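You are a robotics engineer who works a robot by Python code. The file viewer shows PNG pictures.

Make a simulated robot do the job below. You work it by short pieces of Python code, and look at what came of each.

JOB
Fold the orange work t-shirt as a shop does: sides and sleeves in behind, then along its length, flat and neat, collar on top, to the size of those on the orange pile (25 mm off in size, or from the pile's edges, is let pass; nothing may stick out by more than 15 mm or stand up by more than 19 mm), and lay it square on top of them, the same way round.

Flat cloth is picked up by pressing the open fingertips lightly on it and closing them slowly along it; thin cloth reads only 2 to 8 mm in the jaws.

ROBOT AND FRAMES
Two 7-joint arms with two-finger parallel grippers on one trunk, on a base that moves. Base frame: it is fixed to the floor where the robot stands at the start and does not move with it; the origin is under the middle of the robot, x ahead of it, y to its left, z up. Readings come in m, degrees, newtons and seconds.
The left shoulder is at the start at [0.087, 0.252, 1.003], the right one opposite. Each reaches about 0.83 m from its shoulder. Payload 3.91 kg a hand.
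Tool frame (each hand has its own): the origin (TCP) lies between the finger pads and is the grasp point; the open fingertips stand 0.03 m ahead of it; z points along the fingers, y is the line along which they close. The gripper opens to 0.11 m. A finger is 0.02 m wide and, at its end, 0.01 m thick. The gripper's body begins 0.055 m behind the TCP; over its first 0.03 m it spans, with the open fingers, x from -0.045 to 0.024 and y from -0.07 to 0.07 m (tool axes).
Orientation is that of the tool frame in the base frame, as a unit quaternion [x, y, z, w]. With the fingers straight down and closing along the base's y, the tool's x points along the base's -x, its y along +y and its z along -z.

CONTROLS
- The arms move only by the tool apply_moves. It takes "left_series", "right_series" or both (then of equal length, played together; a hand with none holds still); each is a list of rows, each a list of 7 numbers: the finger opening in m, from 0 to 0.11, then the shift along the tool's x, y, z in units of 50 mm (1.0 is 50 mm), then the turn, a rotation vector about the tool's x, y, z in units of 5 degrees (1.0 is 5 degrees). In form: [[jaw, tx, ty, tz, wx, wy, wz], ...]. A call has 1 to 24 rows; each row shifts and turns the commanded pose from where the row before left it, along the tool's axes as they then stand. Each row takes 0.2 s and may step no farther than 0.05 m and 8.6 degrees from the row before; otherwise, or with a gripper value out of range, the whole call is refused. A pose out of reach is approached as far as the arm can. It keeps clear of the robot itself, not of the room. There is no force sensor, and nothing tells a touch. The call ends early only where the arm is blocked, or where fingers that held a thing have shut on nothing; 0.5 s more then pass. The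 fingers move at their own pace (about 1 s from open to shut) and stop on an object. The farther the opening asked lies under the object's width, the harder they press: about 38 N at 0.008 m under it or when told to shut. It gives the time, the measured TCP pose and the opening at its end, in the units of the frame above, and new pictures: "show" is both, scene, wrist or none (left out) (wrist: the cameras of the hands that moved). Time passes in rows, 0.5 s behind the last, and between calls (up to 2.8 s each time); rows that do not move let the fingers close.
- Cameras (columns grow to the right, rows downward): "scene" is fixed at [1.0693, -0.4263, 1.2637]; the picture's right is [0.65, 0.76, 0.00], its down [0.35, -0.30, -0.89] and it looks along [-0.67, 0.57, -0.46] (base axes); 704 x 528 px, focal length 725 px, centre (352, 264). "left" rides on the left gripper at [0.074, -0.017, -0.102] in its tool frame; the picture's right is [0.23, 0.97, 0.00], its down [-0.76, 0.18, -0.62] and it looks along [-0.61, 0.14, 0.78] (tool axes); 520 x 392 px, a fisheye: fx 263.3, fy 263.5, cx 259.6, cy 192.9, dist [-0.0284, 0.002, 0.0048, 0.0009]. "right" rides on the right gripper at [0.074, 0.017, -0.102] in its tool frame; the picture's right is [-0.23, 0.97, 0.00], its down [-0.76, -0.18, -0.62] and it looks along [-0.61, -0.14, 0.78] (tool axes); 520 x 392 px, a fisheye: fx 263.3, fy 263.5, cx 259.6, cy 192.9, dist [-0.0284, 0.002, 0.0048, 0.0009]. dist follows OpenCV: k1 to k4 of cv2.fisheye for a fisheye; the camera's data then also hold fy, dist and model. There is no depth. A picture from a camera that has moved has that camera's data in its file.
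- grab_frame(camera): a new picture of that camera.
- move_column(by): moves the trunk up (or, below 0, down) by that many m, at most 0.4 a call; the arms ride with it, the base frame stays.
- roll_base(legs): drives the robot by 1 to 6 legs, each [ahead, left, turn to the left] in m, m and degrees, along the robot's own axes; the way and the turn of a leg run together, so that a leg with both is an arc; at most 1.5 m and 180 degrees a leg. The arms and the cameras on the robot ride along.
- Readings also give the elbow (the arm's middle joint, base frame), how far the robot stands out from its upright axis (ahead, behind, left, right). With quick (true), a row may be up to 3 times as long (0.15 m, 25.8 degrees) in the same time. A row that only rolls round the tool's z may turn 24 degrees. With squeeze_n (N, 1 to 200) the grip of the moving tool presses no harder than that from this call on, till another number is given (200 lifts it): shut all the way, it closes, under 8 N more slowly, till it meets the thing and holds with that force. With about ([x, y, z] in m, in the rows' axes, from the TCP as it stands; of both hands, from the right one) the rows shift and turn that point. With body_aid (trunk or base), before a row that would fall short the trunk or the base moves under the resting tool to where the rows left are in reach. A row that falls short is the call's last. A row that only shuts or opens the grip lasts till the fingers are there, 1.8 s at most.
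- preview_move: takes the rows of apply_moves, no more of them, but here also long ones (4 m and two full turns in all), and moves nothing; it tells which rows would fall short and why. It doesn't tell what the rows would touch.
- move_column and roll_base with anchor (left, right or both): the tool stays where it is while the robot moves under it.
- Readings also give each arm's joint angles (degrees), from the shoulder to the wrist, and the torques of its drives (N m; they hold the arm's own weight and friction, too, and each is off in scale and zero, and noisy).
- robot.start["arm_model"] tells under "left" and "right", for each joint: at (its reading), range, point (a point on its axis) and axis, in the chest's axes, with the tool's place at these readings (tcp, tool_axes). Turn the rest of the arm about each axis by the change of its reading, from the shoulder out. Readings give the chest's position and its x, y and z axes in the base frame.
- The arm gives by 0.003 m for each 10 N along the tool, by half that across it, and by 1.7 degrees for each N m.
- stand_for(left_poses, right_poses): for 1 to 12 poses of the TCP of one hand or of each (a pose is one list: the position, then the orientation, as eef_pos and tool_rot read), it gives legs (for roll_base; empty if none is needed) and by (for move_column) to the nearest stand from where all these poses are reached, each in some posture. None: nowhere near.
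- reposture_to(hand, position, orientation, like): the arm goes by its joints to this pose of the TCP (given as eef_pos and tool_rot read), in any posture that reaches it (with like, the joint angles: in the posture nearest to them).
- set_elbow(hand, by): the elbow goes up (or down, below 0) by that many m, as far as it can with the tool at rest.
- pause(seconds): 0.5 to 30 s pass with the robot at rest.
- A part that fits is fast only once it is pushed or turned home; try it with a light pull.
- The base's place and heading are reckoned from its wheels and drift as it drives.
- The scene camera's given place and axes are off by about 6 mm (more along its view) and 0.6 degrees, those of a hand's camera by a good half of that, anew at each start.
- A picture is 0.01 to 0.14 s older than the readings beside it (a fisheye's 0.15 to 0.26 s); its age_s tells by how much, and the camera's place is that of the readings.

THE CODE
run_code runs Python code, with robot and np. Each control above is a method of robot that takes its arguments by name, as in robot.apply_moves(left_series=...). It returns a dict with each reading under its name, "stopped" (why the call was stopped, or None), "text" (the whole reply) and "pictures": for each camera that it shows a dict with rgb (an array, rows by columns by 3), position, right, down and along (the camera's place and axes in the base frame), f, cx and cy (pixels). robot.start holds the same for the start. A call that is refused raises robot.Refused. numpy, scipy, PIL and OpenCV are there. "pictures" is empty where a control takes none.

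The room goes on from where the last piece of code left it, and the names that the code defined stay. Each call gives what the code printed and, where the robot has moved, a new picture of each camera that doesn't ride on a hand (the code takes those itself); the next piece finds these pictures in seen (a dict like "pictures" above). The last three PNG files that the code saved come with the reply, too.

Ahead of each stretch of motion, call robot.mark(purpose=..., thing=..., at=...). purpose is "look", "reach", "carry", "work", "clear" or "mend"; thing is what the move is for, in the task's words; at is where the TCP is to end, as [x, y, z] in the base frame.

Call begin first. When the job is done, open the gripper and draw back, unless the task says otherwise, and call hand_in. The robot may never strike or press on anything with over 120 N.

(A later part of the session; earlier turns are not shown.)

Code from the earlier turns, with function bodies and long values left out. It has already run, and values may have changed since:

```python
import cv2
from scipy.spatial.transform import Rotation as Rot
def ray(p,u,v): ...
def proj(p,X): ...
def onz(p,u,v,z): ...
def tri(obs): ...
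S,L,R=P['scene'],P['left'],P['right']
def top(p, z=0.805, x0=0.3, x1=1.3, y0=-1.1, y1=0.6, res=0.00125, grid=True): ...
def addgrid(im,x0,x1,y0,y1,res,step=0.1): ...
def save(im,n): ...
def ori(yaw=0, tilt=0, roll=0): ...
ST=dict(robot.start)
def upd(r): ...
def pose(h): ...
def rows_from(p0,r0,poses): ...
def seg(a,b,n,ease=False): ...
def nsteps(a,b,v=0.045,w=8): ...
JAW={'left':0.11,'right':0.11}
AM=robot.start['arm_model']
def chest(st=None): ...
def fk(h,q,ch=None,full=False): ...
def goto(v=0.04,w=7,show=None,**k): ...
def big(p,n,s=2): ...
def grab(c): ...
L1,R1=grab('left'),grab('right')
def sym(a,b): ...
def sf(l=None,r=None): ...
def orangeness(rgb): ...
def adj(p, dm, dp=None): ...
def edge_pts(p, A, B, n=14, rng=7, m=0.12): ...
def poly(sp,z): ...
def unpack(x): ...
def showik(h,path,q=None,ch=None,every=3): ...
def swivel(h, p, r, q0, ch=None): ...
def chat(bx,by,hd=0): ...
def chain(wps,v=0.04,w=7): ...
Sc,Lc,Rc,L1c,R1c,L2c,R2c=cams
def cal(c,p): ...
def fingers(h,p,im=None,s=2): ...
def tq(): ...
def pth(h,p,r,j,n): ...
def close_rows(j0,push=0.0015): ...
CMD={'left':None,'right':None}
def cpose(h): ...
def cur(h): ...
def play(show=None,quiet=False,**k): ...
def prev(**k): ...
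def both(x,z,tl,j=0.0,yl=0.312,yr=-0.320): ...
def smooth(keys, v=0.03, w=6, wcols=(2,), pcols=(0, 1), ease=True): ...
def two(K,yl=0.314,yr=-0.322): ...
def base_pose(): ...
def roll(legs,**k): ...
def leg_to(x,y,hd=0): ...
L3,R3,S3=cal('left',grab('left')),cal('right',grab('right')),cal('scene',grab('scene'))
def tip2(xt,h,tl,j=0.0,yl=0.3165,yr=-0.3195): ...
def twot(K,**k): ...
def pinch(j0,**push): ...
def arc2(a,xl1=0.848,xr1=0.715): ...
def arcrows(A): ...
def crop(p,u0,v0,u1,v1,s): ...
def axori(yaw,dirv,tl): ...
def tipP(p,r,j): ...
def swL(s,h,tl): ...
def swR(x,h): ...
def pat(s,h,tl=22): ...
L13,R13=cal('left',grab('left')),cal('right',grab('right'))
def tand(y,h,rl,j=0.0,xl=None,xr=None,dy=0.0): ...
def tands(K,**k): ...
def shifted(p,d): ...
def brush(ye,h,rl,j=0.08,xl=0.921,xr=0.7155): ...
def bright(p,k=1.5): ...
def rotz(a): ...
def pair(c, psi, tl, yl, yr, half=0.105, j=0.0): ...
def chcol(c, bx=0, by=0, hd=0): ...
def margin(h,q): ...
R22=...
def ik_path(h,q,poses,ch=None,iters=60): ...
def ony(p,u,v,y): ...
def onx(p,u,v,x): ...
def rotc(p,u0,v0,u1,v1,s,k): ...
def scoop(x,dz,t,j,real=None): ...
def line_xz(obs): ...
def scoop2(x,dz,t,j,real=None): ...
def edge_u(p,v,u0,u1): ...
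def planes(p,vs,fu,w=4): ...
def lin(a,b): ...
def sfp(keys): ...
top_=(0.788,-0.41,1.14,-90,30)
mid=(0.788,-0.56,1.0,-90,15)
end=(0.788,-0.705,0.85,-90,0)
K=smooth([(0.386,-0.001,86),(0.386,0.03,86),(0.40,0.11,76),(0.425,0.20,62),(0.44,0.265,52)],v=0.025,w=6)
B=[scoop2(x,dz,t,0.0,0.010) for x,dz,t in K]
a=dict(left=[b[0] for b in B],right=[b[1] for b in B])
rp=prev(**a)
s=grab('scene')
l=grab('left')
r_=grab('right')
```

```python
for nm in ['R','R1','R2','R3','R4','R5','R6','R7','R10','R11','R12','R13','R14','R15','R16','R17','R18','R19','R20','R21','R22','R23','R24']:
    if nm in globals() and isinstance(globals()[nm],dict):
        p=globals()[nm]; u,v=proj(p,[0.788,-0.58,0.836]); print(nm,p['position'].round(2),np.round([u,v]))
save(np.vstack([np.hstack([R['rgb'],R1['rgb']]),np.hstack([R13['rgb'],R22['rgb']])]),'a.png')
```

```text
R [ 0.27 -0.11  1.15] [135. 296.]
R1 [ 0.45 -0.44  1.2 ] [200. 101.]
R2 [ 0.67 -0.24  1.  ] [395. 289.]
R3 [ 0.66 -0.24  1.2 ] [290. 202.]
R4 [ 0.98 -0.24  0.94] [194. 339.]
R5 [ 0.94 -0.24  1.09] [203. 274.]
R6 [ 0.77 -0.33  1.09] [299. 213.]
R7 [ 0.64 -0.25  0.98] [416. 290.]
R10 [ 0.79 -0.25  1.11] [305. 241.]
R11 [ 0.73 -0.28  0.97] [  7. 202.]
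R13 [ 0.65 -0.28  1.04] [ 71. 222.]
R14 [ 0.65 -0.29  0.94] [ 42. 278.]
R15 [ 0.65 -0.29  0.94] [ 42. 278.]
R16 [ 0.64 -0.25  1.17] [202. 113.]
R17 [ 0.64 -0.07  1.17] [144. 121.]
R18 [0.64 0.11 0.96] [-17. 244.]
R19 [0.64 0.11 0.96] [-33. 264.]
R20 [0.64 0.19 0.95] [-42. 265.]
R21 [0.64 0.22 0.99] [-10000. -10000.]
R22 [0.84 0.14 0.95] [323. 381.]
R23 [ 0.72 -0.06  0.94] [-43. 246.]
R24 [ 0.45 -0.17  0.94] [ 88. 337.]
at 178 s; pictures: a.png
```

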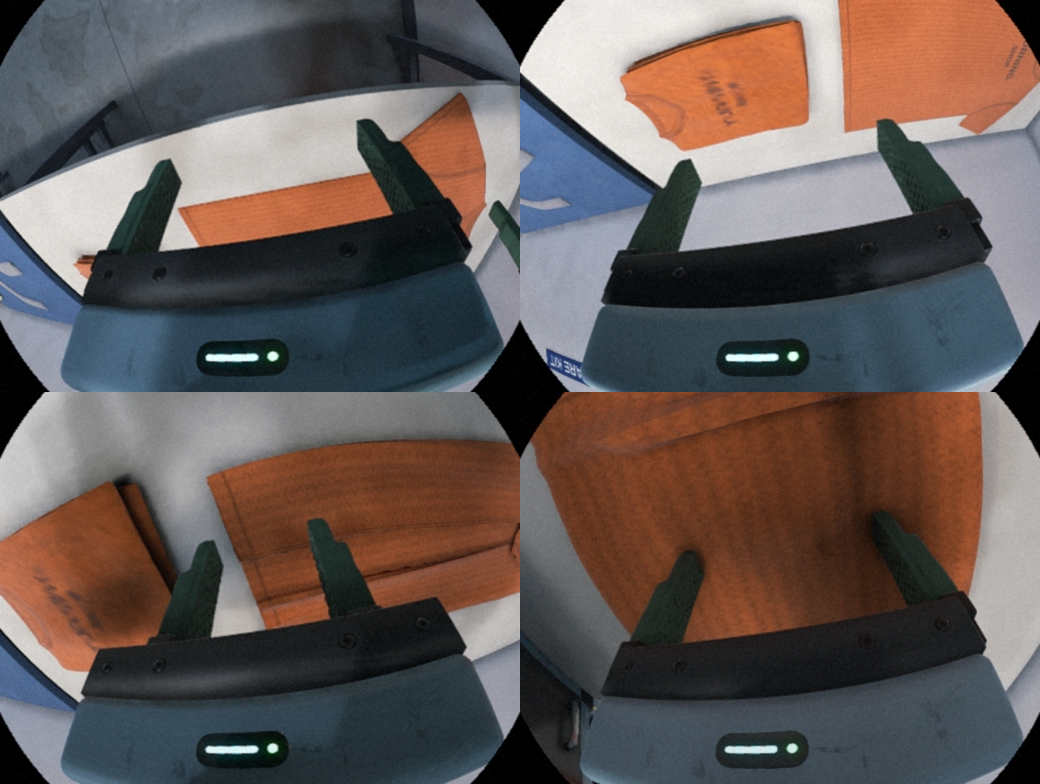

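```python
save(big(R1['rgb'],2) if True else R1['rgb'],'a.png')
save(top(R1c,0.80,0.3,1.25,-1.4,-0.2,0.0015),'b.png')
save(top(cal('right',R3),0.80,0.3,1.25,-1.4,-0.2,0.0015),'c.png')
```

```text
Traceback (most recent call last):
  File "code84", line 1, in <module>
    save(big(R1['rgb'],2) if True else R1['rgb'],'a.png')
         ~~~^^^^^^^^^^^^^
  File "code6", line 24, in big
    def big(p,n,s=2): Image.fromarray(p['rgb']).resize((p['rgb'].shape[1]*s,p['rgb'].shape[0]*s),Image.LANCZOS).save(n)
                                      ~^^^^^^^
IndexError: only integers, slices (`:`), ellipsis (`...`), numpy.newaxis (`None`) and integer or boolean arrays are valid indices
at 178 s; pictures: none, as the robot has not moved
```

```python
big(R1,'a.png')
save(top(R1c,0.80,0.3,1.25,-1.4,-0.2,0.0015),'b.png')
big(R3,'c.png')
```

```text
at 178 s; pictures: a.png, b.png, c.png
```

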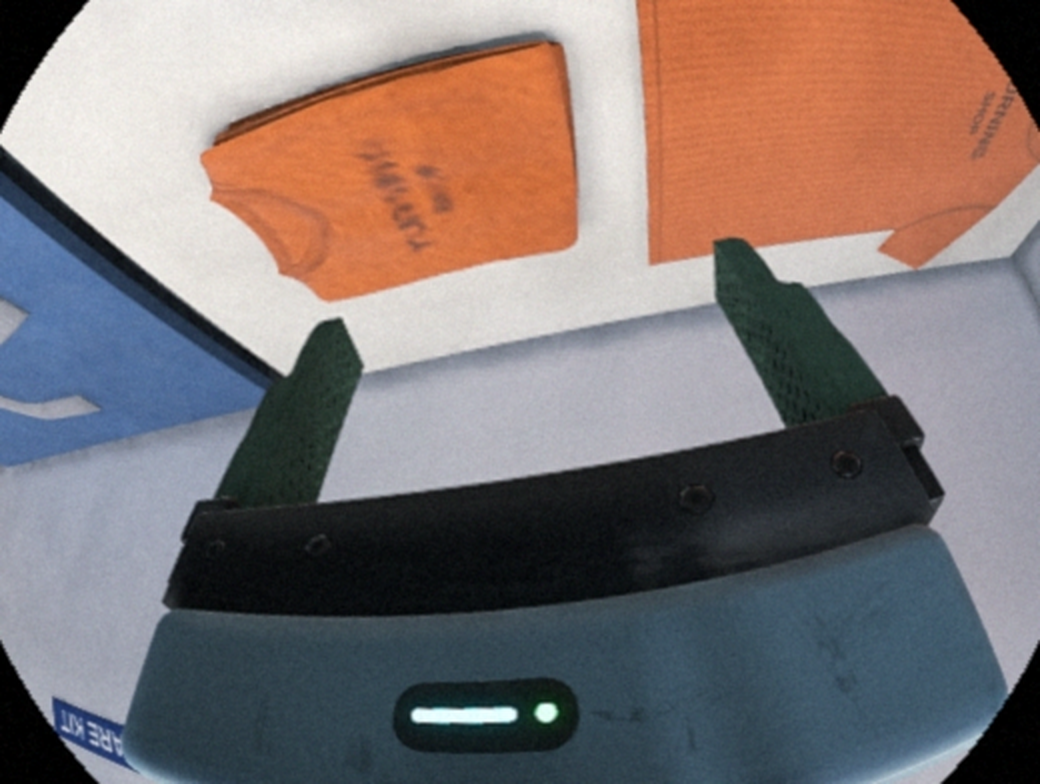

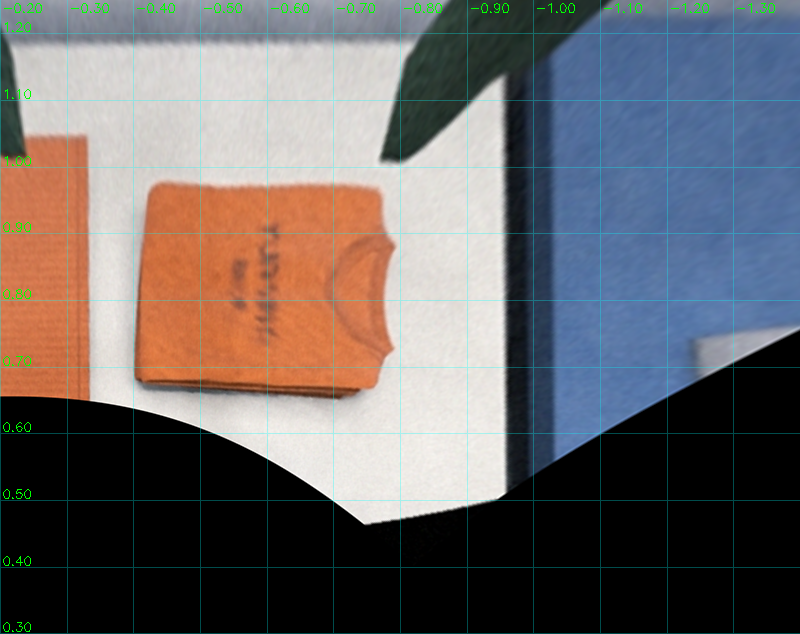

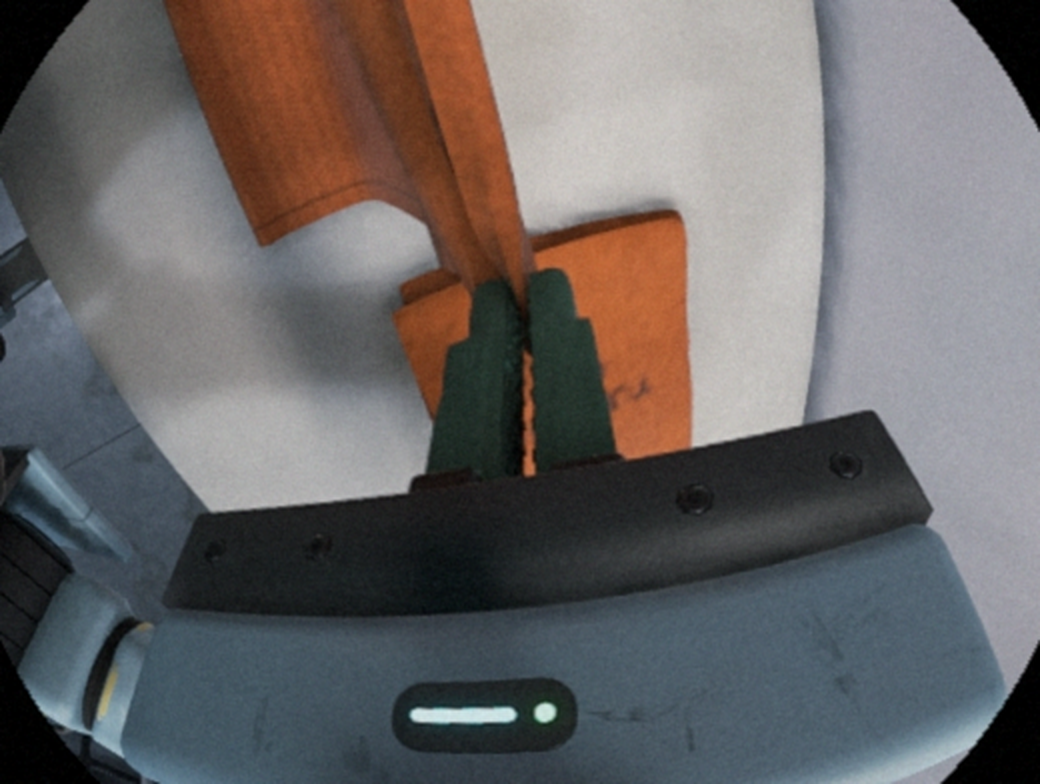

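```python
print(top_,mid,end)
for tl in [0,-15,-30,-45,-55]:
    print(tl,'end only',sfp([(0.788,-0.705,0.86,-90,tl)]))
    print(tl,'with mid',sfp([(0.788,-0.62,1.0,-90,0),(0.788,-0.705,0.86,-90,tl)]))
for tl in [45,30,15,0]:
    print(tl,'top',sfp([(0.788,-0.41,1.15,-90,tl)]),'|',sfp([(0.788,-0.44,1.13,-90,tl)]))
```

```text
(0.788, -0.41, 1.14, -90, 30) (0.788, -0.56, 1.0, -90, 15) (0.788, -0.705, 0.85, -90, 0)
0 end only legs: [[0.6, -0.375, 0.0], [0.0, 0.0, -30.0]] by: 0.1
0 with mid legs: [[0.6, -0.375, 0.0], [0.0, 0.0, -30.0]] by: 0.1
-15 end only legs: [[0.525, -0.45, 0.0], [0.0, 0.0, -30.0]] by: -0.1
-15 with mid legs: [[0.6, -0.375, 0.0], [0.0, 0.0, -30.0]] by: 0.1
-30 end only legs: [[0.525, -0.45, 0.0], [0.0, 0.0, -30.0]] by: -0.1
-30 with mid legs: None by: None
-45 end only legs: [[0.525, -0.45, 0.0], [0.0, 0.0, -30.0]] by: -0.1
-45 with mid legs: None by: None
-55 end only legs: None by: None
-55 with mid legs: None by: None
45 top legs: [[0.675, -0.15, 0.0]] by: 0.1 | legs: [[0.675, -0.15, 0.0]] by: 0.1
30 top legs: [[0.675, -0.225, 0.0]] by: 0.1 | legs: [[0.675, -0.225, 0.0]] by: 0.1
15 top legs: [[0.675, -0.3, 0.0]] by: 0.1 | legs: [[0.675, -0.3, 0.0]] by: 0.1
0 top legs: [[0.675, -0.375, 0.0]] by: 0.1 | legs: [[0.675, -0.375, 0.0]] by: 0.1
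at 178 s; pictures: scene
```

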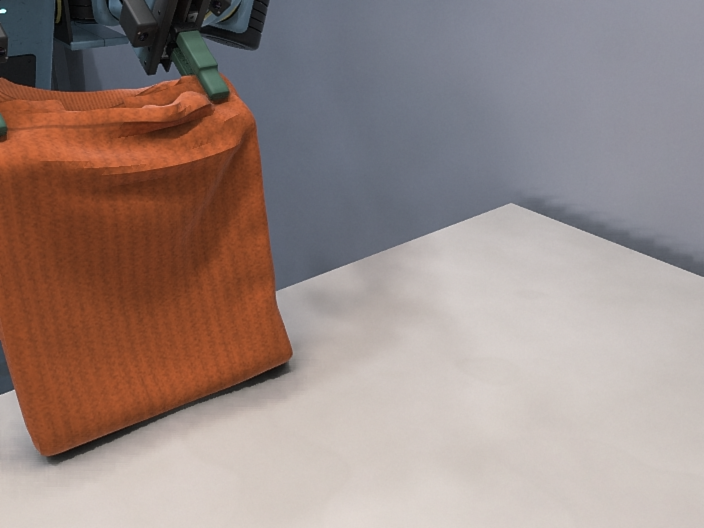

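```python
robot.mark(purpose='carry',thing='folded orange work t-shirt',at=[0.42,-0.186,1.19])
r=upd(robot.move_column(by=0.1)); CMD['left']=CMD['right']=None
print(r['text'])
L31=grab('left');R31=grab('right');S31=grab('scene')
save(np.hstack([L31['rgb'],R31['rgb']]),'w.png')
```

```text
t: 179.7
left_eef_pos: [0.4215, -0.0851, 1.1913]
left_tool_rot: [0.636, 0.637, 0.309, 0.309]
left_opening: 0.0072
left_joint angles: [99.0, 11.9, -52.9, 72.4, 29.4, -83.0, -46.5]
left_joint torques: [20.89, -0.48, 7.14, 3.09, -0.57, 0.62, -0.01]
left_elbow: [0.0791, 0.1111, 1.168]
right_eef_pos: [0.4104, -0.2872, 1.182]
right_tool_rot: [-0.636, 0.636, -0.308, 0.311]
right_opening: 0.0072
right_joint angles: [97.5, 13.5, -53.7, 76.3, 29.6, -83.7, -44.7]
right_joint torques: [20.64, -1.25, 6.63, 3.79, -0.49, 0.46, 0.04]
right_elbow: [0.0759, -0.492, 1.1601]
trunk travel left (down, up): [-0.461, 0.053]
robot x, y, heading: [-0.2918, -0.1841, -0.3]
stands out: [0.74, 0.28, 0.38, 0.39]
chest position: [-0.2684, -0.1857, 1.2124]
chest axes: [[0.9473, -0.0017, -0.3204], [0.0018, 1.0, -0.0001], [0.3204, -0.0005, 0.9473]]
at 181 s; pictures: scene, w.png
```

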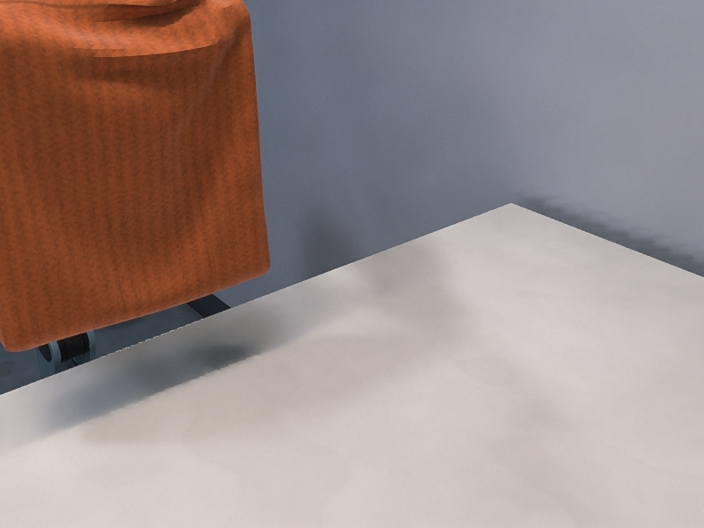

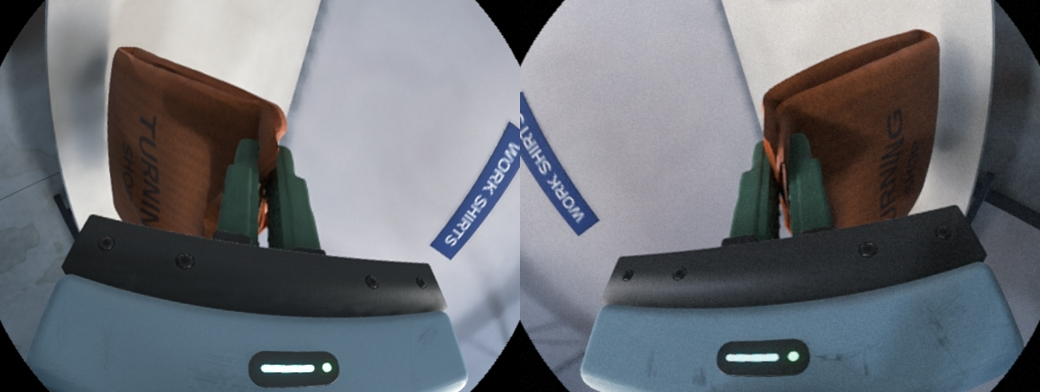

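```python
Sx=cal('scene',S31);Lx=cal('left',L31);Rx=cal('right',R31)
print('left corner',tri([(Sx,268,273),(Lx,127,48)]))
print('right corner',tri([(Sx,12,351),(Rx,405,31)]))
for h in ['left','right']:
    p,q=pose(h); print(h,'tip',p+q.apply([0,0,0.03]))
print('left side',[tri([(Sx,u,v),(Lx,a,b)]) for u,v,a,b in [(249,15,283,122)]])
CH2=chest(); print(CH2, chcol(0.2,-0.2918,-0.1841,-0.3))
save(np.hstack([cv2.resize(bright(L31['rgb'])[20:260,80:330] if callable(bright) else L31['rgb'][20:260,80:330],None,fx=3,fy=3,interpolation=cv2.INTER_CUBIC),cv2.resize(bright(R31['rgb'])[10:250,210:460],None,fx=3,fy=3,interpolation=cv2.INTER_CUBIC)]),'w.png')
```

```text
left corner (array([ 0.5027, -0.0657,  0.8973]), array([0.0065, 0.0065]))
right corner (array([ 0.4652, -0.3156,  0.8843]), array([0.0047, 0.0047]))
left tip [ 0.4450725  -0.08508148  1.17274368]
right tip [ 0.43400742 -0.28708559  1.16348847]
left side [(array([ 0.5001, -0.0742,  1.157 ]), array([0.0078, 0.0078]))]
(array([-0.2684, -0.1857,  1.2124]), array([[ 9.473e-01,  1.800e-03,  3.204e-01],
       [-1.700e-03,  1.000e+00, -5.000e-04],
       [-3.204e-01, -1.000e-04,  9.473e-01]])) (array([-0.25719157, -0.18258119,  1.1991    ]), array([[ 9.10204776e-01,  8.63453004e-03,  4.14068486e-01],
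       [-7.85649701e-03,  9.99962722e-01, -3.58198490e-03],
       [-4.14083979e-01,  7.21193777e-06,  9.10238682e-01]]))
Traceback (most recent call last):
  File "code88", line 8, in <module>
    save(np.hstack([cv2.resize(bright(L31['rgb'])[20:260,80:330] if callable(bright) else L31['rgb'][20:260,80:330],None,fx=3,fy=3,interpolation=cv2.INTER_CUBIC),cv2.resize(bright(R31['rgb'])[10:250,210:460],None,fx=3,fy=3,interpolation=cv2.INTER_CUBIC)]),'w.png')
                               ~~~~~~^^^^^^^^^^^^
  File "code59", line 2, in bright
    def bright(p,k=1.5): return dict(p,rgb=np.clip(p['rgb'].astype(float)*k,0,255).astype(np.uint8))
                                                   ~^^^^^^^
IndexError: only integers, slices (`:`), ellipsis (`...`), numpy.newaxis (`None`) and integer or boolean arrays are valid indices
at 181 s; pictures: none, as the robot has not moved
```

```python
def pair2(x,y,z,psi,tl,j=0.0,half=0.1012,dz=0.005,dl=0.0):
    a,b=pair((x,y,z),psi,tl,-90,90,half,j); f=rotz(psi).apply([dl,0,0])
    return (a[0]+[0,0,dz]+f,a[1],j),(b[0]-[0,0,dz]-f,b[1],j)
def relk(k,st):
    # key (x,y,z,psi,tilt) in the world, seen from stand st, put at the robot's present place
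    b=base_pose(); d=rotz(b[2]-st[2]).apply([k[0]-st[0],k[1]-st[1],0])
    return (b[0]+d[0],b[1]+d[1],k[2],k[3]-st[2]+b[2],k[4])
def curk():
    t=[pose(h)[0]+pose(h)[1].apply([0,0,0.03]) for h in('left','right')]; c=(t[0]+t[1])/2; d=t[0]-t[1]
    z=pose('left')[1].apply([0,0,1]); yv=pose('left')[1].apply([1,0,0]); psi=np.degrees(np.arctan2(-yv[0],yv[1]))
    f=rotz(psi).apply([1,0,0]); return (c[0],c[1],c[2],psi,np.degrees(np.arctan2(z@f,-z[2])))
def pv(keys,quiet=False):
    PP=[pair2(*k) for k in keys]
    r=robot.preview_move(left_series=rows_from(*cpose('left'),[p[0] for p in PP]),right_series=rows_from(*cpose('right'),[p[1] for p in PP]))
    return r['text']
def lin2(a,b,n): return [tuple(np.array(a)+(np.array(b)-np.array(a))*(i+1)/n) for i in range(n)]
k0=curk(); print(np.round(k0,3))
for st in [(0.383,-0.41,0),(0.383,-0.485,0),(0.345,-0.40,-15),(0.345,-0.48,-15),(0.305,-0.26,-30),(0.305,-0.34,-30),(0.305,-0.42,-30)]:
  for tl in [30,10]:
    T_=relk((0.788,-0.42,1.15,-90,tl),st)
    print(st,tl,np.round(T_,2),pv(lin2(k0,T_,12))[:420].replace('\n',' | '))
```

```text
[ 0.44  -0.186  1.168  0.073 51.79 ]
(0.383, -0.41, 0) 30 [  0.11  -0.2    1.15 -90.3   30.  ] every row is in reach
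(0.383, -0.41, 0) 10 [  0.11  -0.2    1.15 -90.3   10.  ] every row is in reach
(0.383, -0.485, 0) 30 [  0.11  -0.12   1.15 -90.3   30.  ] right hand would fall short: row 10, 11, 12 (row 10: the arm would meet the robot's body; short by 0.007 m and 2.0 degrees; the last pose is in reach with the trunk moved by 0.05 m; with body_aid the robot looks for a place from which the rows are in reach)
(0.383, -0.485, 0) 10 [  0.11  -0.12   1.15 -90.3   10.  ] every row is in reach
(0.345, -0.4, -15) 30 [  0.14  -0.09   1.15 -75.3   30.  ] right hand would fall short: row 11, 12 (row 11: the arm would meet the robot's body; short by 0.019 m and 4.0 degrees; the last pose is in reach with the trunk moved by 0.05 m; with body_aid the robot looks for a place from which the rows are in reach)
(0.345, -0.4, -15) 10 [  0.14  -0.09   1.15 -75.3   10.  ] every row is in reach
(0.345, -0.48, -15) 30 [ 1.20e-01 -1.00e-02  1.15e+00 -7.53e+01  3.00e+01] right hand would fall short: row 9, 10, 11, 12 (row 9: the arm would meet the robot's body; short by 0.038 m and 6.0 degrees; no clear posture reaches the last pose from here; it does with the base 0.0 m ahead and 0.2 to the left; with body_aid the robot looks for a place from which the rows are in reach)
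(0.345, -0.48, -15) 10 [ 1.20e-01 -1.00e-02  1.15e+00 -7.53e+01  1.00e+01] right hand would fall short: row 11, 12 (row 11: the arm would meet the robot's body; short by 0.028 m and 5.0 degrees; no clear posture reaches the last pose from here; it does with the base 0.0 m ahead and 0.1 to the left; it does with the tool turned by [15.0, 4.0, 0.0] degrees about the base axes; with body_aid the robot looks for a place from which the rows are in reach)
(0.305, -0.26, -30) 30 [  0.21  -0.08   1.15 -60.3   30.  ] every row is in reach
(0.305, -0.26, -30) 10 [  0.21  -0.08   1.15 -60.3   10.  ] every row is in reach
(0.305, -0.34, -30) 30 [ 1.70e-01 -1.00e-02  1.15e+00 -6.03e+01  3.00e+01] right hand would fall short: row 10, 11, 12 (row 10: the arm would meet the robot's body; short by 0.022 m and 3.0 degrees; no clear posture reaches the last pose from here; it does with the base 0.0 m ahead and 0.1 to the left; it does with the tool turned by [26.0, 15.0, 0.0] degrees about the base axes; with body_aid the robot looks for a place from which the rows are in reach)
(0.305, -0.34, -30) 10 [ 1.70e-01 -1.00e-02  1.15e+00 -6.03e+01  1.00e+01] every row is in reach
(0.305, -0.42, -30) 30 [ 1.30e-01  6.00e-02  1.15e+00 -6.03e+01  3.00e+01] right hand would fall short: row 8, 9, 10, 11, 12 (row 8: the arm would meet the robot's body; short by 0.01 m and 1.0 degrees; no clear posture reaches the last pose from here; it does with the base 0.0 m ahead and 0.2 to the left; with body_aid the robot looks for a place from which the rows are in reach)
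(0.305, -0.42, -30) 10 [ 1.30e-01  6.00e-02  1.15e+00 -6.03e+01  1.00e+01] right hand would fall short: row 9, 10, 11, 12 (row 9: the arm would meet the robot's body; short by 0.01 m and 2.0 degrees; no clear posture reaches the last pose from here; it does with the base 0.0 m ahead and 0.1 to the left; it does with the tool turned by [26.0, 15.0, 0.0] degrees about the base axes; with body_aid the robot looks for a place from which the rows are in reach)
at 181 s; pictures: scene
```

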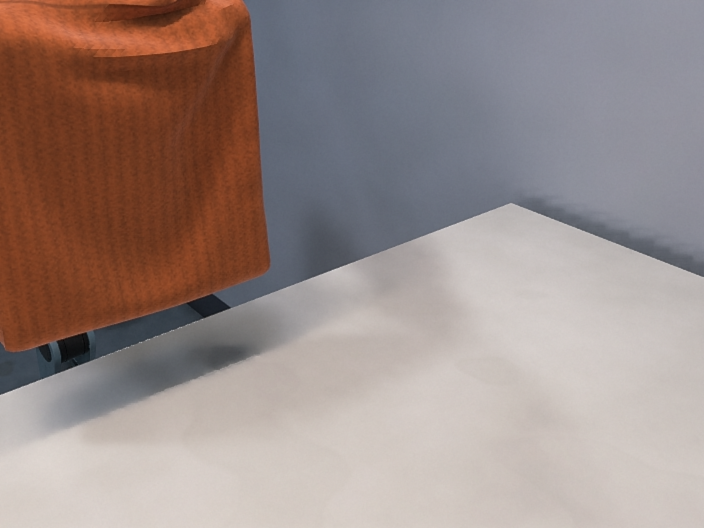

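```python
import re
def short(t):
    if 'every row' in t: return 'OK'
    return ' ; '.join(m[0]+' '+m[1].split(',')[0]+' '+m[2][:45] for m in re.findall(r'(left|right) hand would fall short: row ([\d, ]+) \(row \d+: ([^;]*;[^;]*)',t))
def drape(t0,t1,x=0.788):
    y0=-0.415+0.0009*t0
    return [(x,y0,1.15,-90,t0),(x,y0-0.05,1.11,-90,t0+(t1-t0)*.2),(x,-0.57,1.07,-90,t0+(t1-t0)*.4),(x,-0.635,1.01,-90,t0+(t1-t0)*.6),(x,-0.68,0.94,-90,t0+(t1-t0)*.8),(x,-0.705,0.865,-90,t1)]
import time
t_=time.time()
for st in [(0.383,-0.56,0),(0.383,-0.63,0),(0.345,-0.52,-15),(0.345,-0.58,-15),(0.305,-0.46,-30),(0.305,-0.52,-30),(0.305,-0.58,-30)]:
  for t0,t1 in [(0,0),(-10,-15),(-20,-30)]:
    D=[relk(k,st) for k in drape(t0,t1)]
    print(st,t0,t1,short(pv(lin2(k0,D[0],10)+D[1:])))
print(time.time()-t_)
```

```text
(0.383, -0.56, 0) 0 0 left 15 the arm would meet the robot's body; short by
(0.383, -0.56, 0) -10 -15 left 14 the arm would meet the robot's body; short by
(0.383, -0.56, 0) -20 -30 left 13 the arm would meet the robot's body; short by
(0.383, -0.63, 0) 0 0 right 7 the arm would meet the robot's body; short by
(0.383, -0.63, 0) -10 -15 right 10 the arm would meet the robot's body; short by
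(0.383, -0.63, 0) -20 -30 left 14 the arm would meet the robot's body; short by
(0.345, -0.52, -15) 0 0 right 9 the arm would meet the robot's body; short by
(0.345, -0.52, -15) -10 -15 left 15 the arm would meet the robot's body; short by
(0.345, -0.52, -15) -20 -30 left 14 the arm would meet the robot's body; short by
(0.345, -0.58, -15) 0 0 right 7 the arm would meet the robot's body; short by
(0.345, -0.58, -15) -10 -15 right 8 the arm would meet the robot's body; short by
(0.345, -0.58, -15) -20 -30 left 15 the arm would meet the robot's body; short by
(0.305, -0.46, -30) 0 0 right 7 the arm would meet the robot's body; short by
(0.305, -0.46, -30) -10 -15 left 15 the arm is stretched; short by 0.047 m and 0. ; right 8 the arm would meet the robot's body; short by
(0.305, -0.46, -30) -20 -30 left 14 the arm is stretched; short by 0.052 m and 1.
(0.305, -0.52, -30) 0 0 right 6 the arm would meet the robot's body; short by
(0.305, -0.52, -30) -10 -15 right 7 the arm would meet the robot's body; short by
(0.305, -0.52, -30) -20 -30 left 15 the arm is stretched; short by 0.039 m and 1. ; right 7 the arm would meet the robot's body; short by
(0.305, -0.58, -30) 0 0 right 6 the arm would meet the robot's body; short by
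(0.305, -0.58, -30) -10 -15 right 6 the arm would meet the robot's body; short by
(0.305, -0.58, -30) -20 -30 right 6 the arm would meet the robot's body; short by
10.293680906295776
at 181 s; pictures: scene
```

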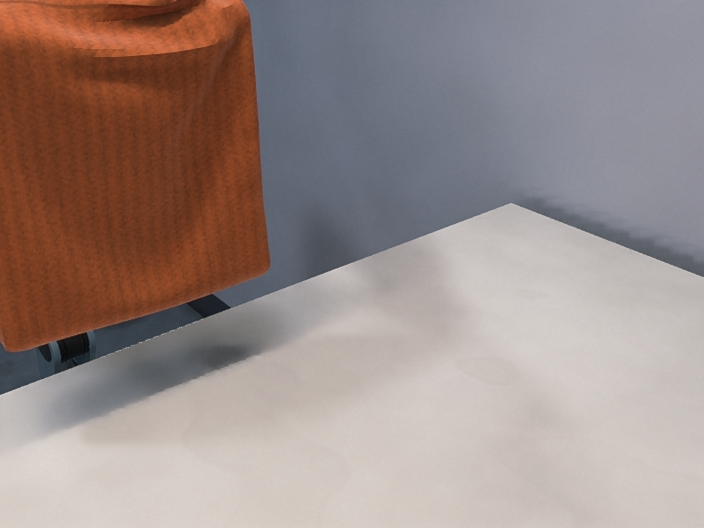

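```python
def sfk(keys):
    PP=[pair2(*k) for k in keys]
    r=robot.stand_for(left_poses=[list(map(float,p[0][0]))+list(map(float,p[0][1].as_quat())) for p in PP],right_poses=[list(map(float,p[1][0]))+list(map(float,p[1][1].as_quat())) for p in PP])
    if r.get('legs') is None: return None
    b=base_pose().copy()
    for a,l,t in r['legs']:
        b[:2]+=rotz(b[2]+t/2).apply([a,l,0])[:2]; b[2]+=t
    return b.round(3).tolist(),r['by']
for tl in [0,-15,-25,-35,-45]:
    e=(0.788,-0.705,0.865,-90,tl); s_=np.sin(np.radians(-tl)); c_=np.cos(np.radians(tl))
    ret=(0.788,-0.705-0.05*s_-0.01,0.865+0.05*c_,-90,tl)
    print(tl,'end',sfk([e]),'ret',sfk([e,ret]),'m0.94',sfk([(0.788,-0.68,0.94,-90,tl*0.7),e,ret]),'m1.01',sfk([(0.788,-0.635,1.01,-90,tl*0.5),e,ret]))
```

```text
0 end ([0.306, -0.562, -30.3], 0.0) ret ([0.306, -0.562, -30.3], 0.0) m0.94 ([0.306, -0.562, -30.3], 0.0) m1.01 ([0.306, -0.562, -30.3], 0.0)
-15 end ([0.231, -0.637, -30.3], -0.2) ret ([0.231, -0.637, -30.3], -0.2) m0.94 ([0.306, -0.562, -30.3], 0.0) m1.01 ([0.306, -0.562, -30.3], 0.0)
-25 end ([0.231, -0.637, -30.3], -0.2) ret ([0.231, -0.637, -30.3], -0.2) m0.94 ([0.231, -0.637, -30.3], -0.2) m1.01 None
-35 end ([0.231, -0.637, -30.3], -0.2) ret None m0.94 None m1.01 None
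-45 end ([0.231, -0.637, -30.3], -0.2) ret None m0.94 None m1.01 None
at 181 s; pictures: scene
```

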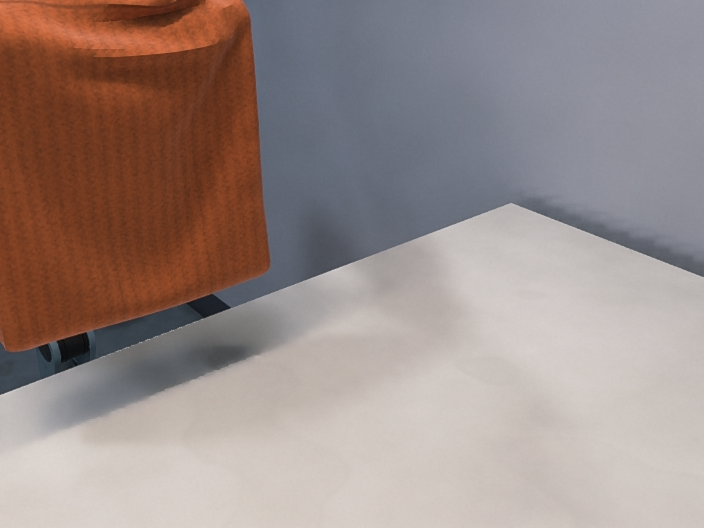

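```python
b=base_pose(); Z=rotz(-b[2]).as_matrix()
C2=(Z@(CH2[0]-[b[0],b[1],0]),Z@CH2[1])
Cs=[chcol(0.0),chcol(0.1),C2]
pit=[np.degrees(np.arctan2(c[1][0,2],c[1][2,2])) for c in Cs]; print([c[0].round(3) for c in Cs],pit)
def chc(c,bx,by,hd):
    s=[0,0.1,0.197]
    p=np.array([np.polyval(np.polyfit(s,[k[0][i] for k in Cs],2),c) for i in range(3)]); a=np.polyval(np.polyfit(s,pit,2),c)
    Z=rotz(hd).as_matrix(); return Z@p+[bx,by,0],Z@Rot.from_euler('y',a,degrees=True).as_matrix()
def reach(h,P,ch):
    sh=ch[0]+ch[1]@np.array(AM[h]['point'][1]); w=P[0]-P[1].apply([0,0,0.19]); return np.linalg.norm(w-sh)
m=AM['left']; pts=np.array(m['point']); 
print('max',max(np.linalg.norm(fk('left',[0,0,0,q4,0,0,0],(np.zeros(3),np.eye(3)))[0]-pts[1]) for q4 in [2,10,20]))
for st in [(0.306,-0.562,-30),(0.306,-0.53,-30),(0.27,-0.6,-30),(0.231,-0.637,-30),(0.345,-0.56,-20),(0.27,-0.53,-40)]:
  for c in [0.197,0.1,0]:
    ch=chc(c,*st)
    print(st,c,[round(reach('left',pair2(0.788,-0.705,0.865,-90,tl)[0],ch),3) for tl in (0,-15,-30,-45)],[round(reach('left',pair2(0.788,-0.76,0.885,-90,tl)[0],ch),3) for tl in (0,-15,-30,-45)])
```

```text
[array([0.071, 0.   , 1.014]), array([5.300e-02, 1.000e-03, 1.107e+00]), array([ 2.300e-02, -1.000e-03,  1.212e+00])] [np.float64(35.590961306338436), np.float64(30.02627222626325), np.float64(18.686696517208556)]
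max 0.8322100571024135
(0.306, -0.562, -30) 0.197 [np.float64(0.553), np.float64(0.591), np.float64(0.632), np.float64(0.674)] [np.float64(0.585), np.float64(0.626), np.float64(0.669), np.float64(0.711)]
(0.306, -0.562, -30) 0.1 [np.float64(0.514), np.float64(0.552), np.float64(0.591), np.float64(0.628)] [np.float64(0.55), np.float64(0.591), np.float64(0.632), np.float64(0.67)]
(0.306, -0.562, -30) 0 [np.float64(0.504), np.float64(0.541), np.float64(0.576), np.float64(0.608)] [np.float64(0.544), np.float64(0.583), np.float64(0.62), np.float64(0.653)]
(0.306, -0.53, -30) 0.197 [np.float64(0.573), np.float64(0.613), np.float64(0.656), np.float64(0.698)] [np.float64(0.607), np.float64(0.649), np.float64(0.693), np.float64(0.736)]
(0.306, -0.53, -30) 0.1 [np.float64(0.535), np.float64(0.574), np.float64(0.615), np.float64(0.653)] [np.float64(0.573), np.float64(0.615), np.float64(0.657), np.float64(0.696)]
(0.306, -0.53, -30) 0 [np.float64(0.525), np.float64(0.563), np.float64(0.6), np.float64(0.634)] [np.float64(0.566), np.float64(0.607), np.float64(0.645), np.float64(0.679)]
(0.27, -0.6, -30) 0.197 [np.float64(0.559), np.float64(0.594), np.float64(0.632), np.float64(0.671)] [np.float64(0.587), np.float64(0.625), np.float64(0.665), np.float64(0.704)]
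(0.27, -0.6, -30) 0.1 [np.float64(0.52), np.float64(0.554), np.float64(0.589), np.float64(0.624)] [np.float64(0.552), np.float64(0.589), np.float64(0.627), np.float64(0.662)]
(0.27, -0.6, -30) 0 [np.float64(0.51), np.float64(0.542), np.float64(0.574), np.float64(0.604)] [np.float64(0.546), np.float64(0.581), np.float64(0.615), np.float64(0.645)]
(0.231, -0.637, -30) 0.197 [np.float64(0.574), np.float64(0.604), np.float64(0.638), np.float64(0.674)] [np.float64(0.598), np.float64(0.631), np.float64(0.668), np.float64(0.705)]
(0.231, -0.637, -30) 0.1 [np.float64(0.534), np.float64(0.563), np.float64(0.595), np.float64(0.627)] [np.float64(0.562), np.float64(0.595), np.float64(0.629), np.float64(0.662)]
(0.231, -0.637, -30) 0 [np.float64(0.524), np.float64(0.552), np.float64(0.58), np.float64(0.606)] [np.float64(0.556), np.float64(0.587), np.float64(0.617), np.float64(0.645)]
(0.345, -0.56, -20) 0.197 [np.float64(0.568), np.float64(0.608), np.float64(0.65), np.float64(0.693)] [np.float64(0.601), np.float64(0.644), np.float64(0.688), np.float64(0.73)]
(0.345, -0.56, -20) 0.1 [np.float64(0.531), np.float64(0.571), np.float64(0.612), np.float64(0.65)] [np.float64(0.57), np.float64(0.612), np.float64(0.654), np.float64(0.693)]
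(0.345, -0.56, -20) 0 [np.float64(0.522), np.float64(0.561), np.float64(0.598), np.float64(0.632)] [np.float64(0.564), np.float64(0.605), np.float64(0.644), np.float64(0.678)]
(0.27, -0.53, -40) 0.197 [np.float64(0.557), np.float64(0.595), np.float64(0.636), np.float64(0.678)] [np.float64(0.588), np.float64(0.629), np.float64(0.672), np.float64(0.714)]
(0.27, -0.53, -40) 0.1 [np.float64(0.517), np.float64(0.554), np.float64(0.593), np.float64(0.63)] [np.float64(0.553), np.float64(0.593), np.float64(0.634), np.float64(0.671)]
(0.27, -0.53, -40) 0 [np.float64(0.507), np.float64(0.543), np.float64(0.578), np.float64(0.61)] [np.float64(0.546), np.float64(0.585), np.float64(0.621), np.float64(0.654)]
at 181 s; pictures: none, as the robot has not moved
```

```python
def sf1(P,h='left'):
    r=robot.stand_for(**{h+'_poses':[list(map(float,p))+list(map(float,q.as_quat())) for p,q in P]})
    if r.get('legs') is None: return None
    b=base_pose().copy()
    for a,l,t in r['legs']:
        b[:2]+=rotz(b[2]+t/2).apply([a,l,0])[:2]; b[2]+=t
    return b.round(3).tolist(),r['by']
for z in [0.86,0.95]:
 for y in [-0.6,-0.7,-0.8,-0.9]:
  print(z,y,[ (x,sf1([(np.array([x,y,z]),ori(0,0))])) for x in [0.85,0.92,0.98,1.03]])
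```

```text
0.86 -0.6 [(0.85, ([0.306, -0.562, -15.3], -0.1)), (0.92, ([0.231, -0.637, -30.3], -0.2)), (0.98, ([0.231, -0.637, -60.3], 0.0)), (1.03, ([0.231, -0.637, -60.3], 0.0))]
0.86 -0.7 [(0.85, ([0.231, -0.637, -30.3], -0.1)), (0.92, ([0.231, -0.637, -60.3], 0.0)), (0.98, ([0.231, -0.637, -60.3], 0.0)), (1.03, ([0.231, -0.637, -60.3], 0.0))]
0.86 -0.8 [(0.85, ([0.156, -0.636, -60.3], -0.1)), (0.92, ([0.155, -0.711, -60.3], -0.2)), (0.98, ([0.231, -0.637, -60.3], 0.0)), (1.03, None)]
0.86 -0.9 [(0.85, ([0.155, -0.711, -60.3], -0.1)), (0.92, ([0.155, -0.711, -90.3], -0.1)), (0.98, ([0.377, -1.388, -30.3], 0.0)), (1.03, ([0.377, -1.388, -30.3], 0.0))]
0.95 -0.6 [(0.85, ([0.381, -0.563, -0.3], 0.0)), (0.92, ([0.306, -0.562, -30.3], 0.0)), (0.98, ([0.231, -0.637, -60.3], 0.0)), (1.03, ([0.231, -0.637, -60.3], 0.0))]
0.95 -0.7 [(0.85, ([0.306, -0.562, -30.3], 0.0)), (0.92, ([0.231, -0.562, -60.3], 0.0)), (0.98, ([0.231, -0.637, -60.3], 0.0)), (1.03, ([0.231, -0.637, -60.3], 0.0))]
0.95 -0.8 [(0.85, ([0.231, -0.562, -60.3], 0.0)), (0.92, ([0.231, -0.637, -60.3], 0.0)), (0.98, ([0.231, -0.637, -60.3], 0.0)), (1.03, None)]
0.95 -0.9 [(0.85, ([0.155, -0.711, -60.3], -0.1)), (0.92, ([0.155, -0.711, -90.3], -0.1)), (0.98, ([0.377, -1.388, -30.3], 0.0)), (1.03, ([0.377, -1.388, -30.3], 0.0))]
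at 181 s; pictures: scene
```

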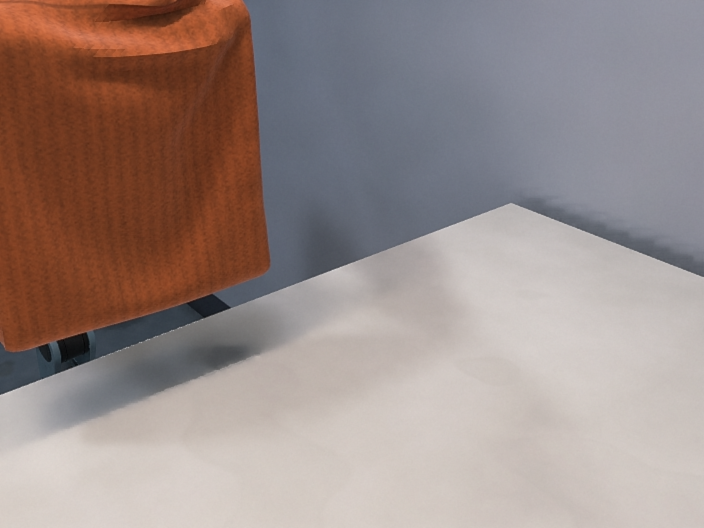

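```python
def viak(D0):
    b=base_pose()
    return (D0[0]+0.06,min(D0[1],b[1]-0.02),D0[2],D0[3],D0[4])
for st in [(0.306,-0.562,-30),(0.28,-0.58,-35),(0.245,-0.62,-40),(0.25,-0.56,-42),(0.24,-0.62,-30)]:
  for t0,t1 in [(-15,-15),(-30,-30),(-40,-30)]:
    D=[relk(k,st) for k in drape(t0,t1)]; V=viak(D[0])
    print(st,t0,t1,np.round(D[0],2),short(pv(lin2(k0,V,7)+lin2(V,D[0],3)+D[1:])))
```

```text
(0.306, -0.562, -30) -15 -15 [ 6.00e-02  1.70e-01  1.15e+00 -6.03e+01 -1.50e+01] right 10 the arm would meet the robot's body; short by
(0.306, -0.562, -30) -30 -30 [  0.07   0.16   1.15 -60.3  -30.  ] left 7 the arm would meet the robot's body; short by ; right 10 the arm would meet the robot's body; short by
(0.306, -0.562, -30) -40 -30 [  0.07   0.15   1.15 -60.3  -40.  ] left 6 joint 6 at its end (1 is at the shoulder); sh
(0.28, -0.58, -35) -15 -15 [ 4.00e-02  2.30e-01  1.15e+00 -5.53e+01 -1.50e+01] right 9 the arm would meet the robot's body; short by
(0.28, -0.58, -35) -30 -30 [ 5.00e-02  2.20e-01  1.15e+00 -5.53e+01 -3.00e+01] right 10 the arm would meet the robot's body; short by
(0.28, -0.58, -35) -40 -30 [ 5.00e-02  2.10e-01  1.15e+00 -5.53e+01 -4.00e+01] left 6 the arm would meet the robot's body; short by ; right 10 the arm would meet the robot's body; short by
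(0.245, -0.62, -40) -15 -15 [  0.     0.31   1.15 -50.3  -15.  ] left 10 joint 1, 6 at its end (1 is at the shoulder); ; right 9 the arm would meet the robot's body; short by
(0.245, -0.62, -40) -30 -30 [ 1.00e-02  3.00e-01  1.15e+00 -5.03e+01 -3.00e+01] right 9 the arm would meet the robot's body; short by
(0.245, -0.62, -40) -40 -30 [ 2.00e-02  2.90e-01  1.15e+00 -5.03e+01 -4.00e+01] left 7 the arm would meet the robot's body; short by ; right 10 the arm would meet the robot's body; short by
(0.25, -0.56, -42) -15 -15 [ 2.00e-02  2.70e-01  1.15e+00 -4.83e+01 -1.50e+01] right 9 the arm would meet the robot's body; short by
(0.25, -0.56, -42) -30 -30 [ 3.00e-02  2.60e-01  1.15e+00 -4.83e+01 -3.00e+01] right 10 the arm would meet the robot's body; short by
(0.25, -0.56, -42) -40 -30 [ 4.00e-02  2.60e-01  1.15e+00 -4.83e+01 -4.00e+01] left 7 the arm would meet the robot's body; short by ; right 10 the arm would meet the robot's body; short by
(0.24, -0.62, -30) -15 -15 [  0.09   0.25   1.15 -60.3  -15.  ] right 9 the arm would meet the robot's body; short by
(0.24, -0.62, -30) -30 -30 [  0.1    0.24   1.15 -60.3  -30.  ] left 6 the arm would meet the robot's body; short by ; right 10 the arm would meet the robot's body; short by
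(0.24, -0.62, -30) -40 -30 [  0.1    0.23   1.15 -60.3  -40.  ] left 5 the arm is stretched; short by 0.024 m and 13 ; right 10 the arm would meet the robot's body; short by
at 181 s; pictures: scene
```

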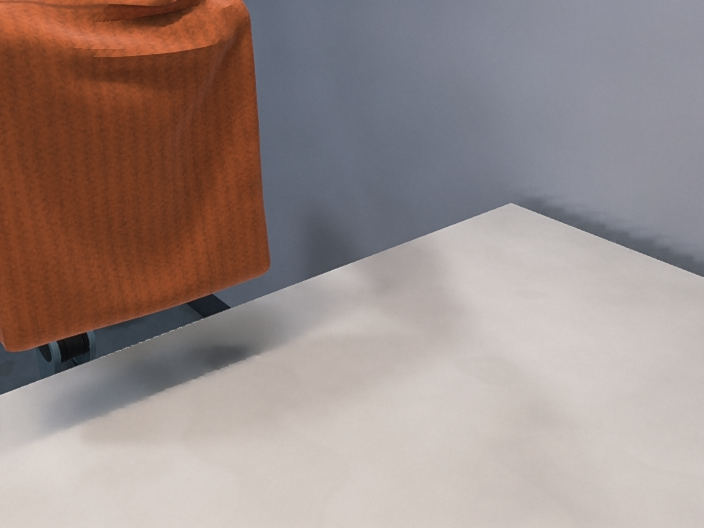

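```python
def full(A_,B_,t0,t1,m,x=0.788):
    D=drape(t0,t1,x); T0=relk(D[0],A_); V=viak(T0)
    ks=lin2(k0,V,6)+lin2(V,T0,2)+[relk(k,A_) for k in D[1:m+1]]
    ks+=[relk(D[m],tuple(np.array(A_)+(np.array(B_)-A_)*s)) for s in (0.25,0.5,0.75,1)]
    ks+=[relk(k,B_) for k in D[m+1:]]
    ks+=[relk((x,-0.755,0.885,-90,t1),B_),relk((x,-0.78,0.92,-90,t1*0.6),B_)]
    return ks
for A_,t0 in [((0.30,-0.32,-30),10),((0.30,-0.36,-30),0),((0.30,-0.40,-30),-10),((0.34,-0.42,-15),0)]:
  for B_ in [(0.245,-0.62,-40),(0.27,-0.59,-35)]:
    for m in [3]:
     for t1 in [-25,-35]:
      ks=full(A_,B_,t0,t1,m); print(A_,B_,t0,t1,m,len(ks),short(pv(ks)))
```

```text
(0.3, -0.32, -30) (0.245, -0.62, -40) 10 -25 3 19 left 11 the arm is stretched; short by 0.078 m and 6. ; right 15 the arm would meet the robot's body; short by
(0.3, -0.32, -30) (0.245, -0.62, -40) 10 -35 3 19 left 10 the arm is stretched; short by 0.004 m and 0. ; right 15 the arm would meet the robot's body; short by
(0.3, -0.32, -30) (0.27, -0.59, -35) 10 -25 3 19 left 11 the arm is stretched; short by 0.078 m and 6.
(0.3, -0.32, -30) (0.27, -0.59, -35) 10 -35 3 19 left 10 the arm is stretched; short by 0.004 m and 0.
(0.3, -0.36, -30) (0.245, -0.62, -40) 0 -25 3 19 left 11 the arm is stretched; short by 0.055 m and 3. ; right 15 the arm would meet the robot's body; short by
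(0.3, -0.36, -30) (0.245, -0.62, -40) 0 -35 3 19 left 11 the arm is stretched; short by 0.074 m and 6. ; right 15 the arm would meet the robot's body; short by
(0.3, -0.36, -30) (0.27, -0.59, -35) 0 -25 3 19 left 11 the arm is stretched; short by 0.055 m and 3.
(0.3, -0.36, -30) (0.27, -0.59, -35) 0 -35 3 19 left 11 the arm is stretched; short by 0.074 m and 6.
(0.3, -0.4, -30) (0.245, -0.62, -40) -10 -25 3 19 left 11 the arm is stretched; short by 0.026 m and 1. ; right 15 the arm would meet the robot's body; short by
(0.3, -0.4, -30) (0.245, -0.62, -40) -10 -35 3 19 left 11 the arm is stretched; short by 0.049 m and 2. ; right 15 the arm would meet the robot's body; short by
(0.3, -0.4, -30) (0.27, -0.59, -35) -10 -25 3 19 left 11 the arm is stretched; short by 0.026 m and 1.
(0.3, -0.4, -30) (0.27, -0.59, -35) -10 -35 3 19 left 11 the arm is stretched; short by 0.049 m and 2.
(0.34, -0.42, -15) (0.245, -0.62, -40) 0 -25 3 19 left 11 the arm would meet the robot's body; short by ; right 15 the arm would meet the robot's body; short by
(0.34, -0.42, -15) (0.245, -0.62, -40) 0 -35 3 19 left 11 the arm would meet the robot's body; short by ; right 15 the arm would meet the robot's body; short by
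(0.34, -0.42, -15) (0.27, -0.59, -35) 0 -25 3 19 left 11 the arm would meet the robot's body; short by
(0.34, -0.42, -15) (0.27, -0.59, -35) 0 -35 3 19 left 11 the arm would meet the robot's body; short by
at 181 s; pictures: scene
```

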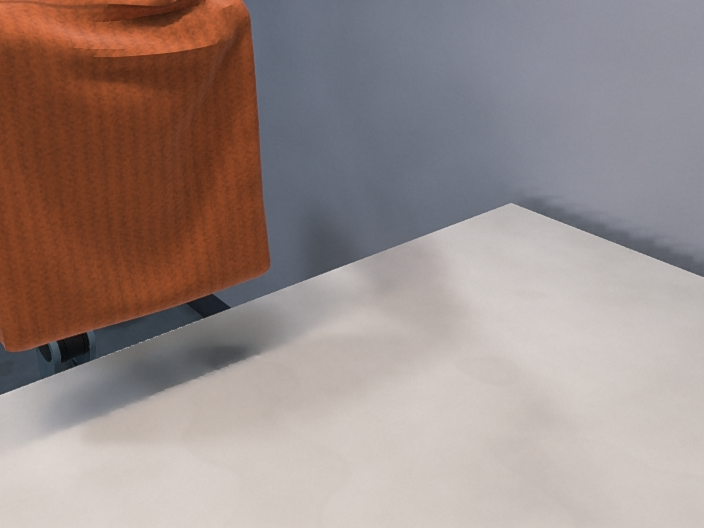

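```python
def full2(A_,B_,t0,M,t1,x=0.788,ret=True):
    T=(x,-0.415+0.0009*t0,1.15,-90,t0); Mk=(x,M[0],M[1],-90,M[2]); E_=(x,-0.705,0.865,-90,t1)
    T0=relk(T,A_); V=viak(T0)
    ks=lin2(k0,V,6)+lin2(V,T0,2)+[relk(k,A_) for k in lin2(T,Mk,3)]
    ks+=[relk(Mk,tuple(np.array(A_)+(np.array(B_)-A_)*s)) for s in (0.33,0.66,1)]
    ks+=[relk(k,B_) for k in lin2(Mk,E_,3)]
    ks+=[relk((x,-0.735,0.88,-90,t1*0.85),B_),relk((x,-0.77,0.90,-90,t1*0.6),B_)]
    return ks
for A_,t0 in [((0.30,-0.40,-30),-10),((0.30,-0.44,-30),-20)]:
  for B_ in [(0.27,-0.59,-35),(0.29,-0.57,-32)]:
    for M in [(-0.60,1.04,-10),(-0.635,1.0,-5),(-0.635,1.0,0),(-0.60,1.04,-15)]:
     for t1 in [-25]:
      ks=full2(A_,B_,t0,M,t1); print(A_,B_,t0,M,t1,len(ks),short(pv(ks)))
```

```text
(0.3, -0.4, -30) (0.27, -0.59, -35) -10 (-0.6, 1.04, -10) -25 19 right 14 the arm would meet the robot's body; short by
(0.3, -0.4, -30) (0.27, -0.59, -35) -10 (-0.635, 1.0, -5) -25 19 right 14 the arm would meet the robot's body; short by
(0.3, -0.4, -30) (0.27, -0.59, -35) -10 (-0.635, 1.0, 0) -25 19 right 14 the arm would meet the robot's body; short by
(0.3, -0.4, -30) (0.27, -0.59, -35) -10 (-0.6, 1.04, -15) -25 19 right 14 the arm would meet the robot's body; short by
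(0.3, -0.4, -30) (0.29, -0.57, -32) -10 (-0.6, 1.04, -10) -25 19 OK
(0.3, -0.4, -30) (0.29, -0.57, -32) -10 (-0.635, 1.0, -5) -25 19 OK
(0.3, -0.4, -30) (0.29, -0.57, -32) -10 (-0.635, 1.0, 0) -25 19 OK
(0.3, -0.4, -30) (0.29, -0.57, -32) -10 (-0.6, 1.04, -15) -25 19 OK
(0.3, -0.44, -30) (0.27, -0.59, -35) -20 (-0.6, 1.04, -10) -25 19 left 6 the arm would meet the robot's body; short by ; right 14 the arm would meet the robot's body; short by
(0.3, -0.44, -30) (0.27, -0.59, -35) -20 (-0.635, 1.0, -5) -25 19 left 6 the arm would meet the robot's body; short by ; right 14 the arm would meet the robot's body; short by
(0.3, -0.44, -30) (0.27, -0.59, -35) -20 (-0.635, 1.0, 0) -25 19 left 6 the arm would meet the robot's body; short by ; right 14 the arm would meet the robot's body; short by
(0.3, -0.44, -30) (0.27, -0.59, -35) -20 (-0.6, 1.04, -15) -25 19 left 6 the arm would meet the robot's body; short by ; right 14 the arm would meet the robot's body; short by
(0.3, -0.44, -30) (0.29, -0.57, -32) -20 (-0.6, 1.04, -10) -25 19 left 6 the arm would meet the robot's body; short by
(0.3, -0.44, -30) (0.29, -0.57, -32) -20 (-0.635, 1.0, -5) -25 19 left 6 the arm would meet the robot's body; short by
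(0.3, -0.44, -30) (0.29, -0.57, -32) -20 (-0.635, 1.0, 0) -25 19 left 6 the arm would meet the robot's body; short by
(0.3, -0.44, -30) (0.29, -0.57, -32) -20 (-0.6, 1.04, -15) -25 19 left 6 the arm would meet the robot's body; short by
at 181 s; pictures: scene
```

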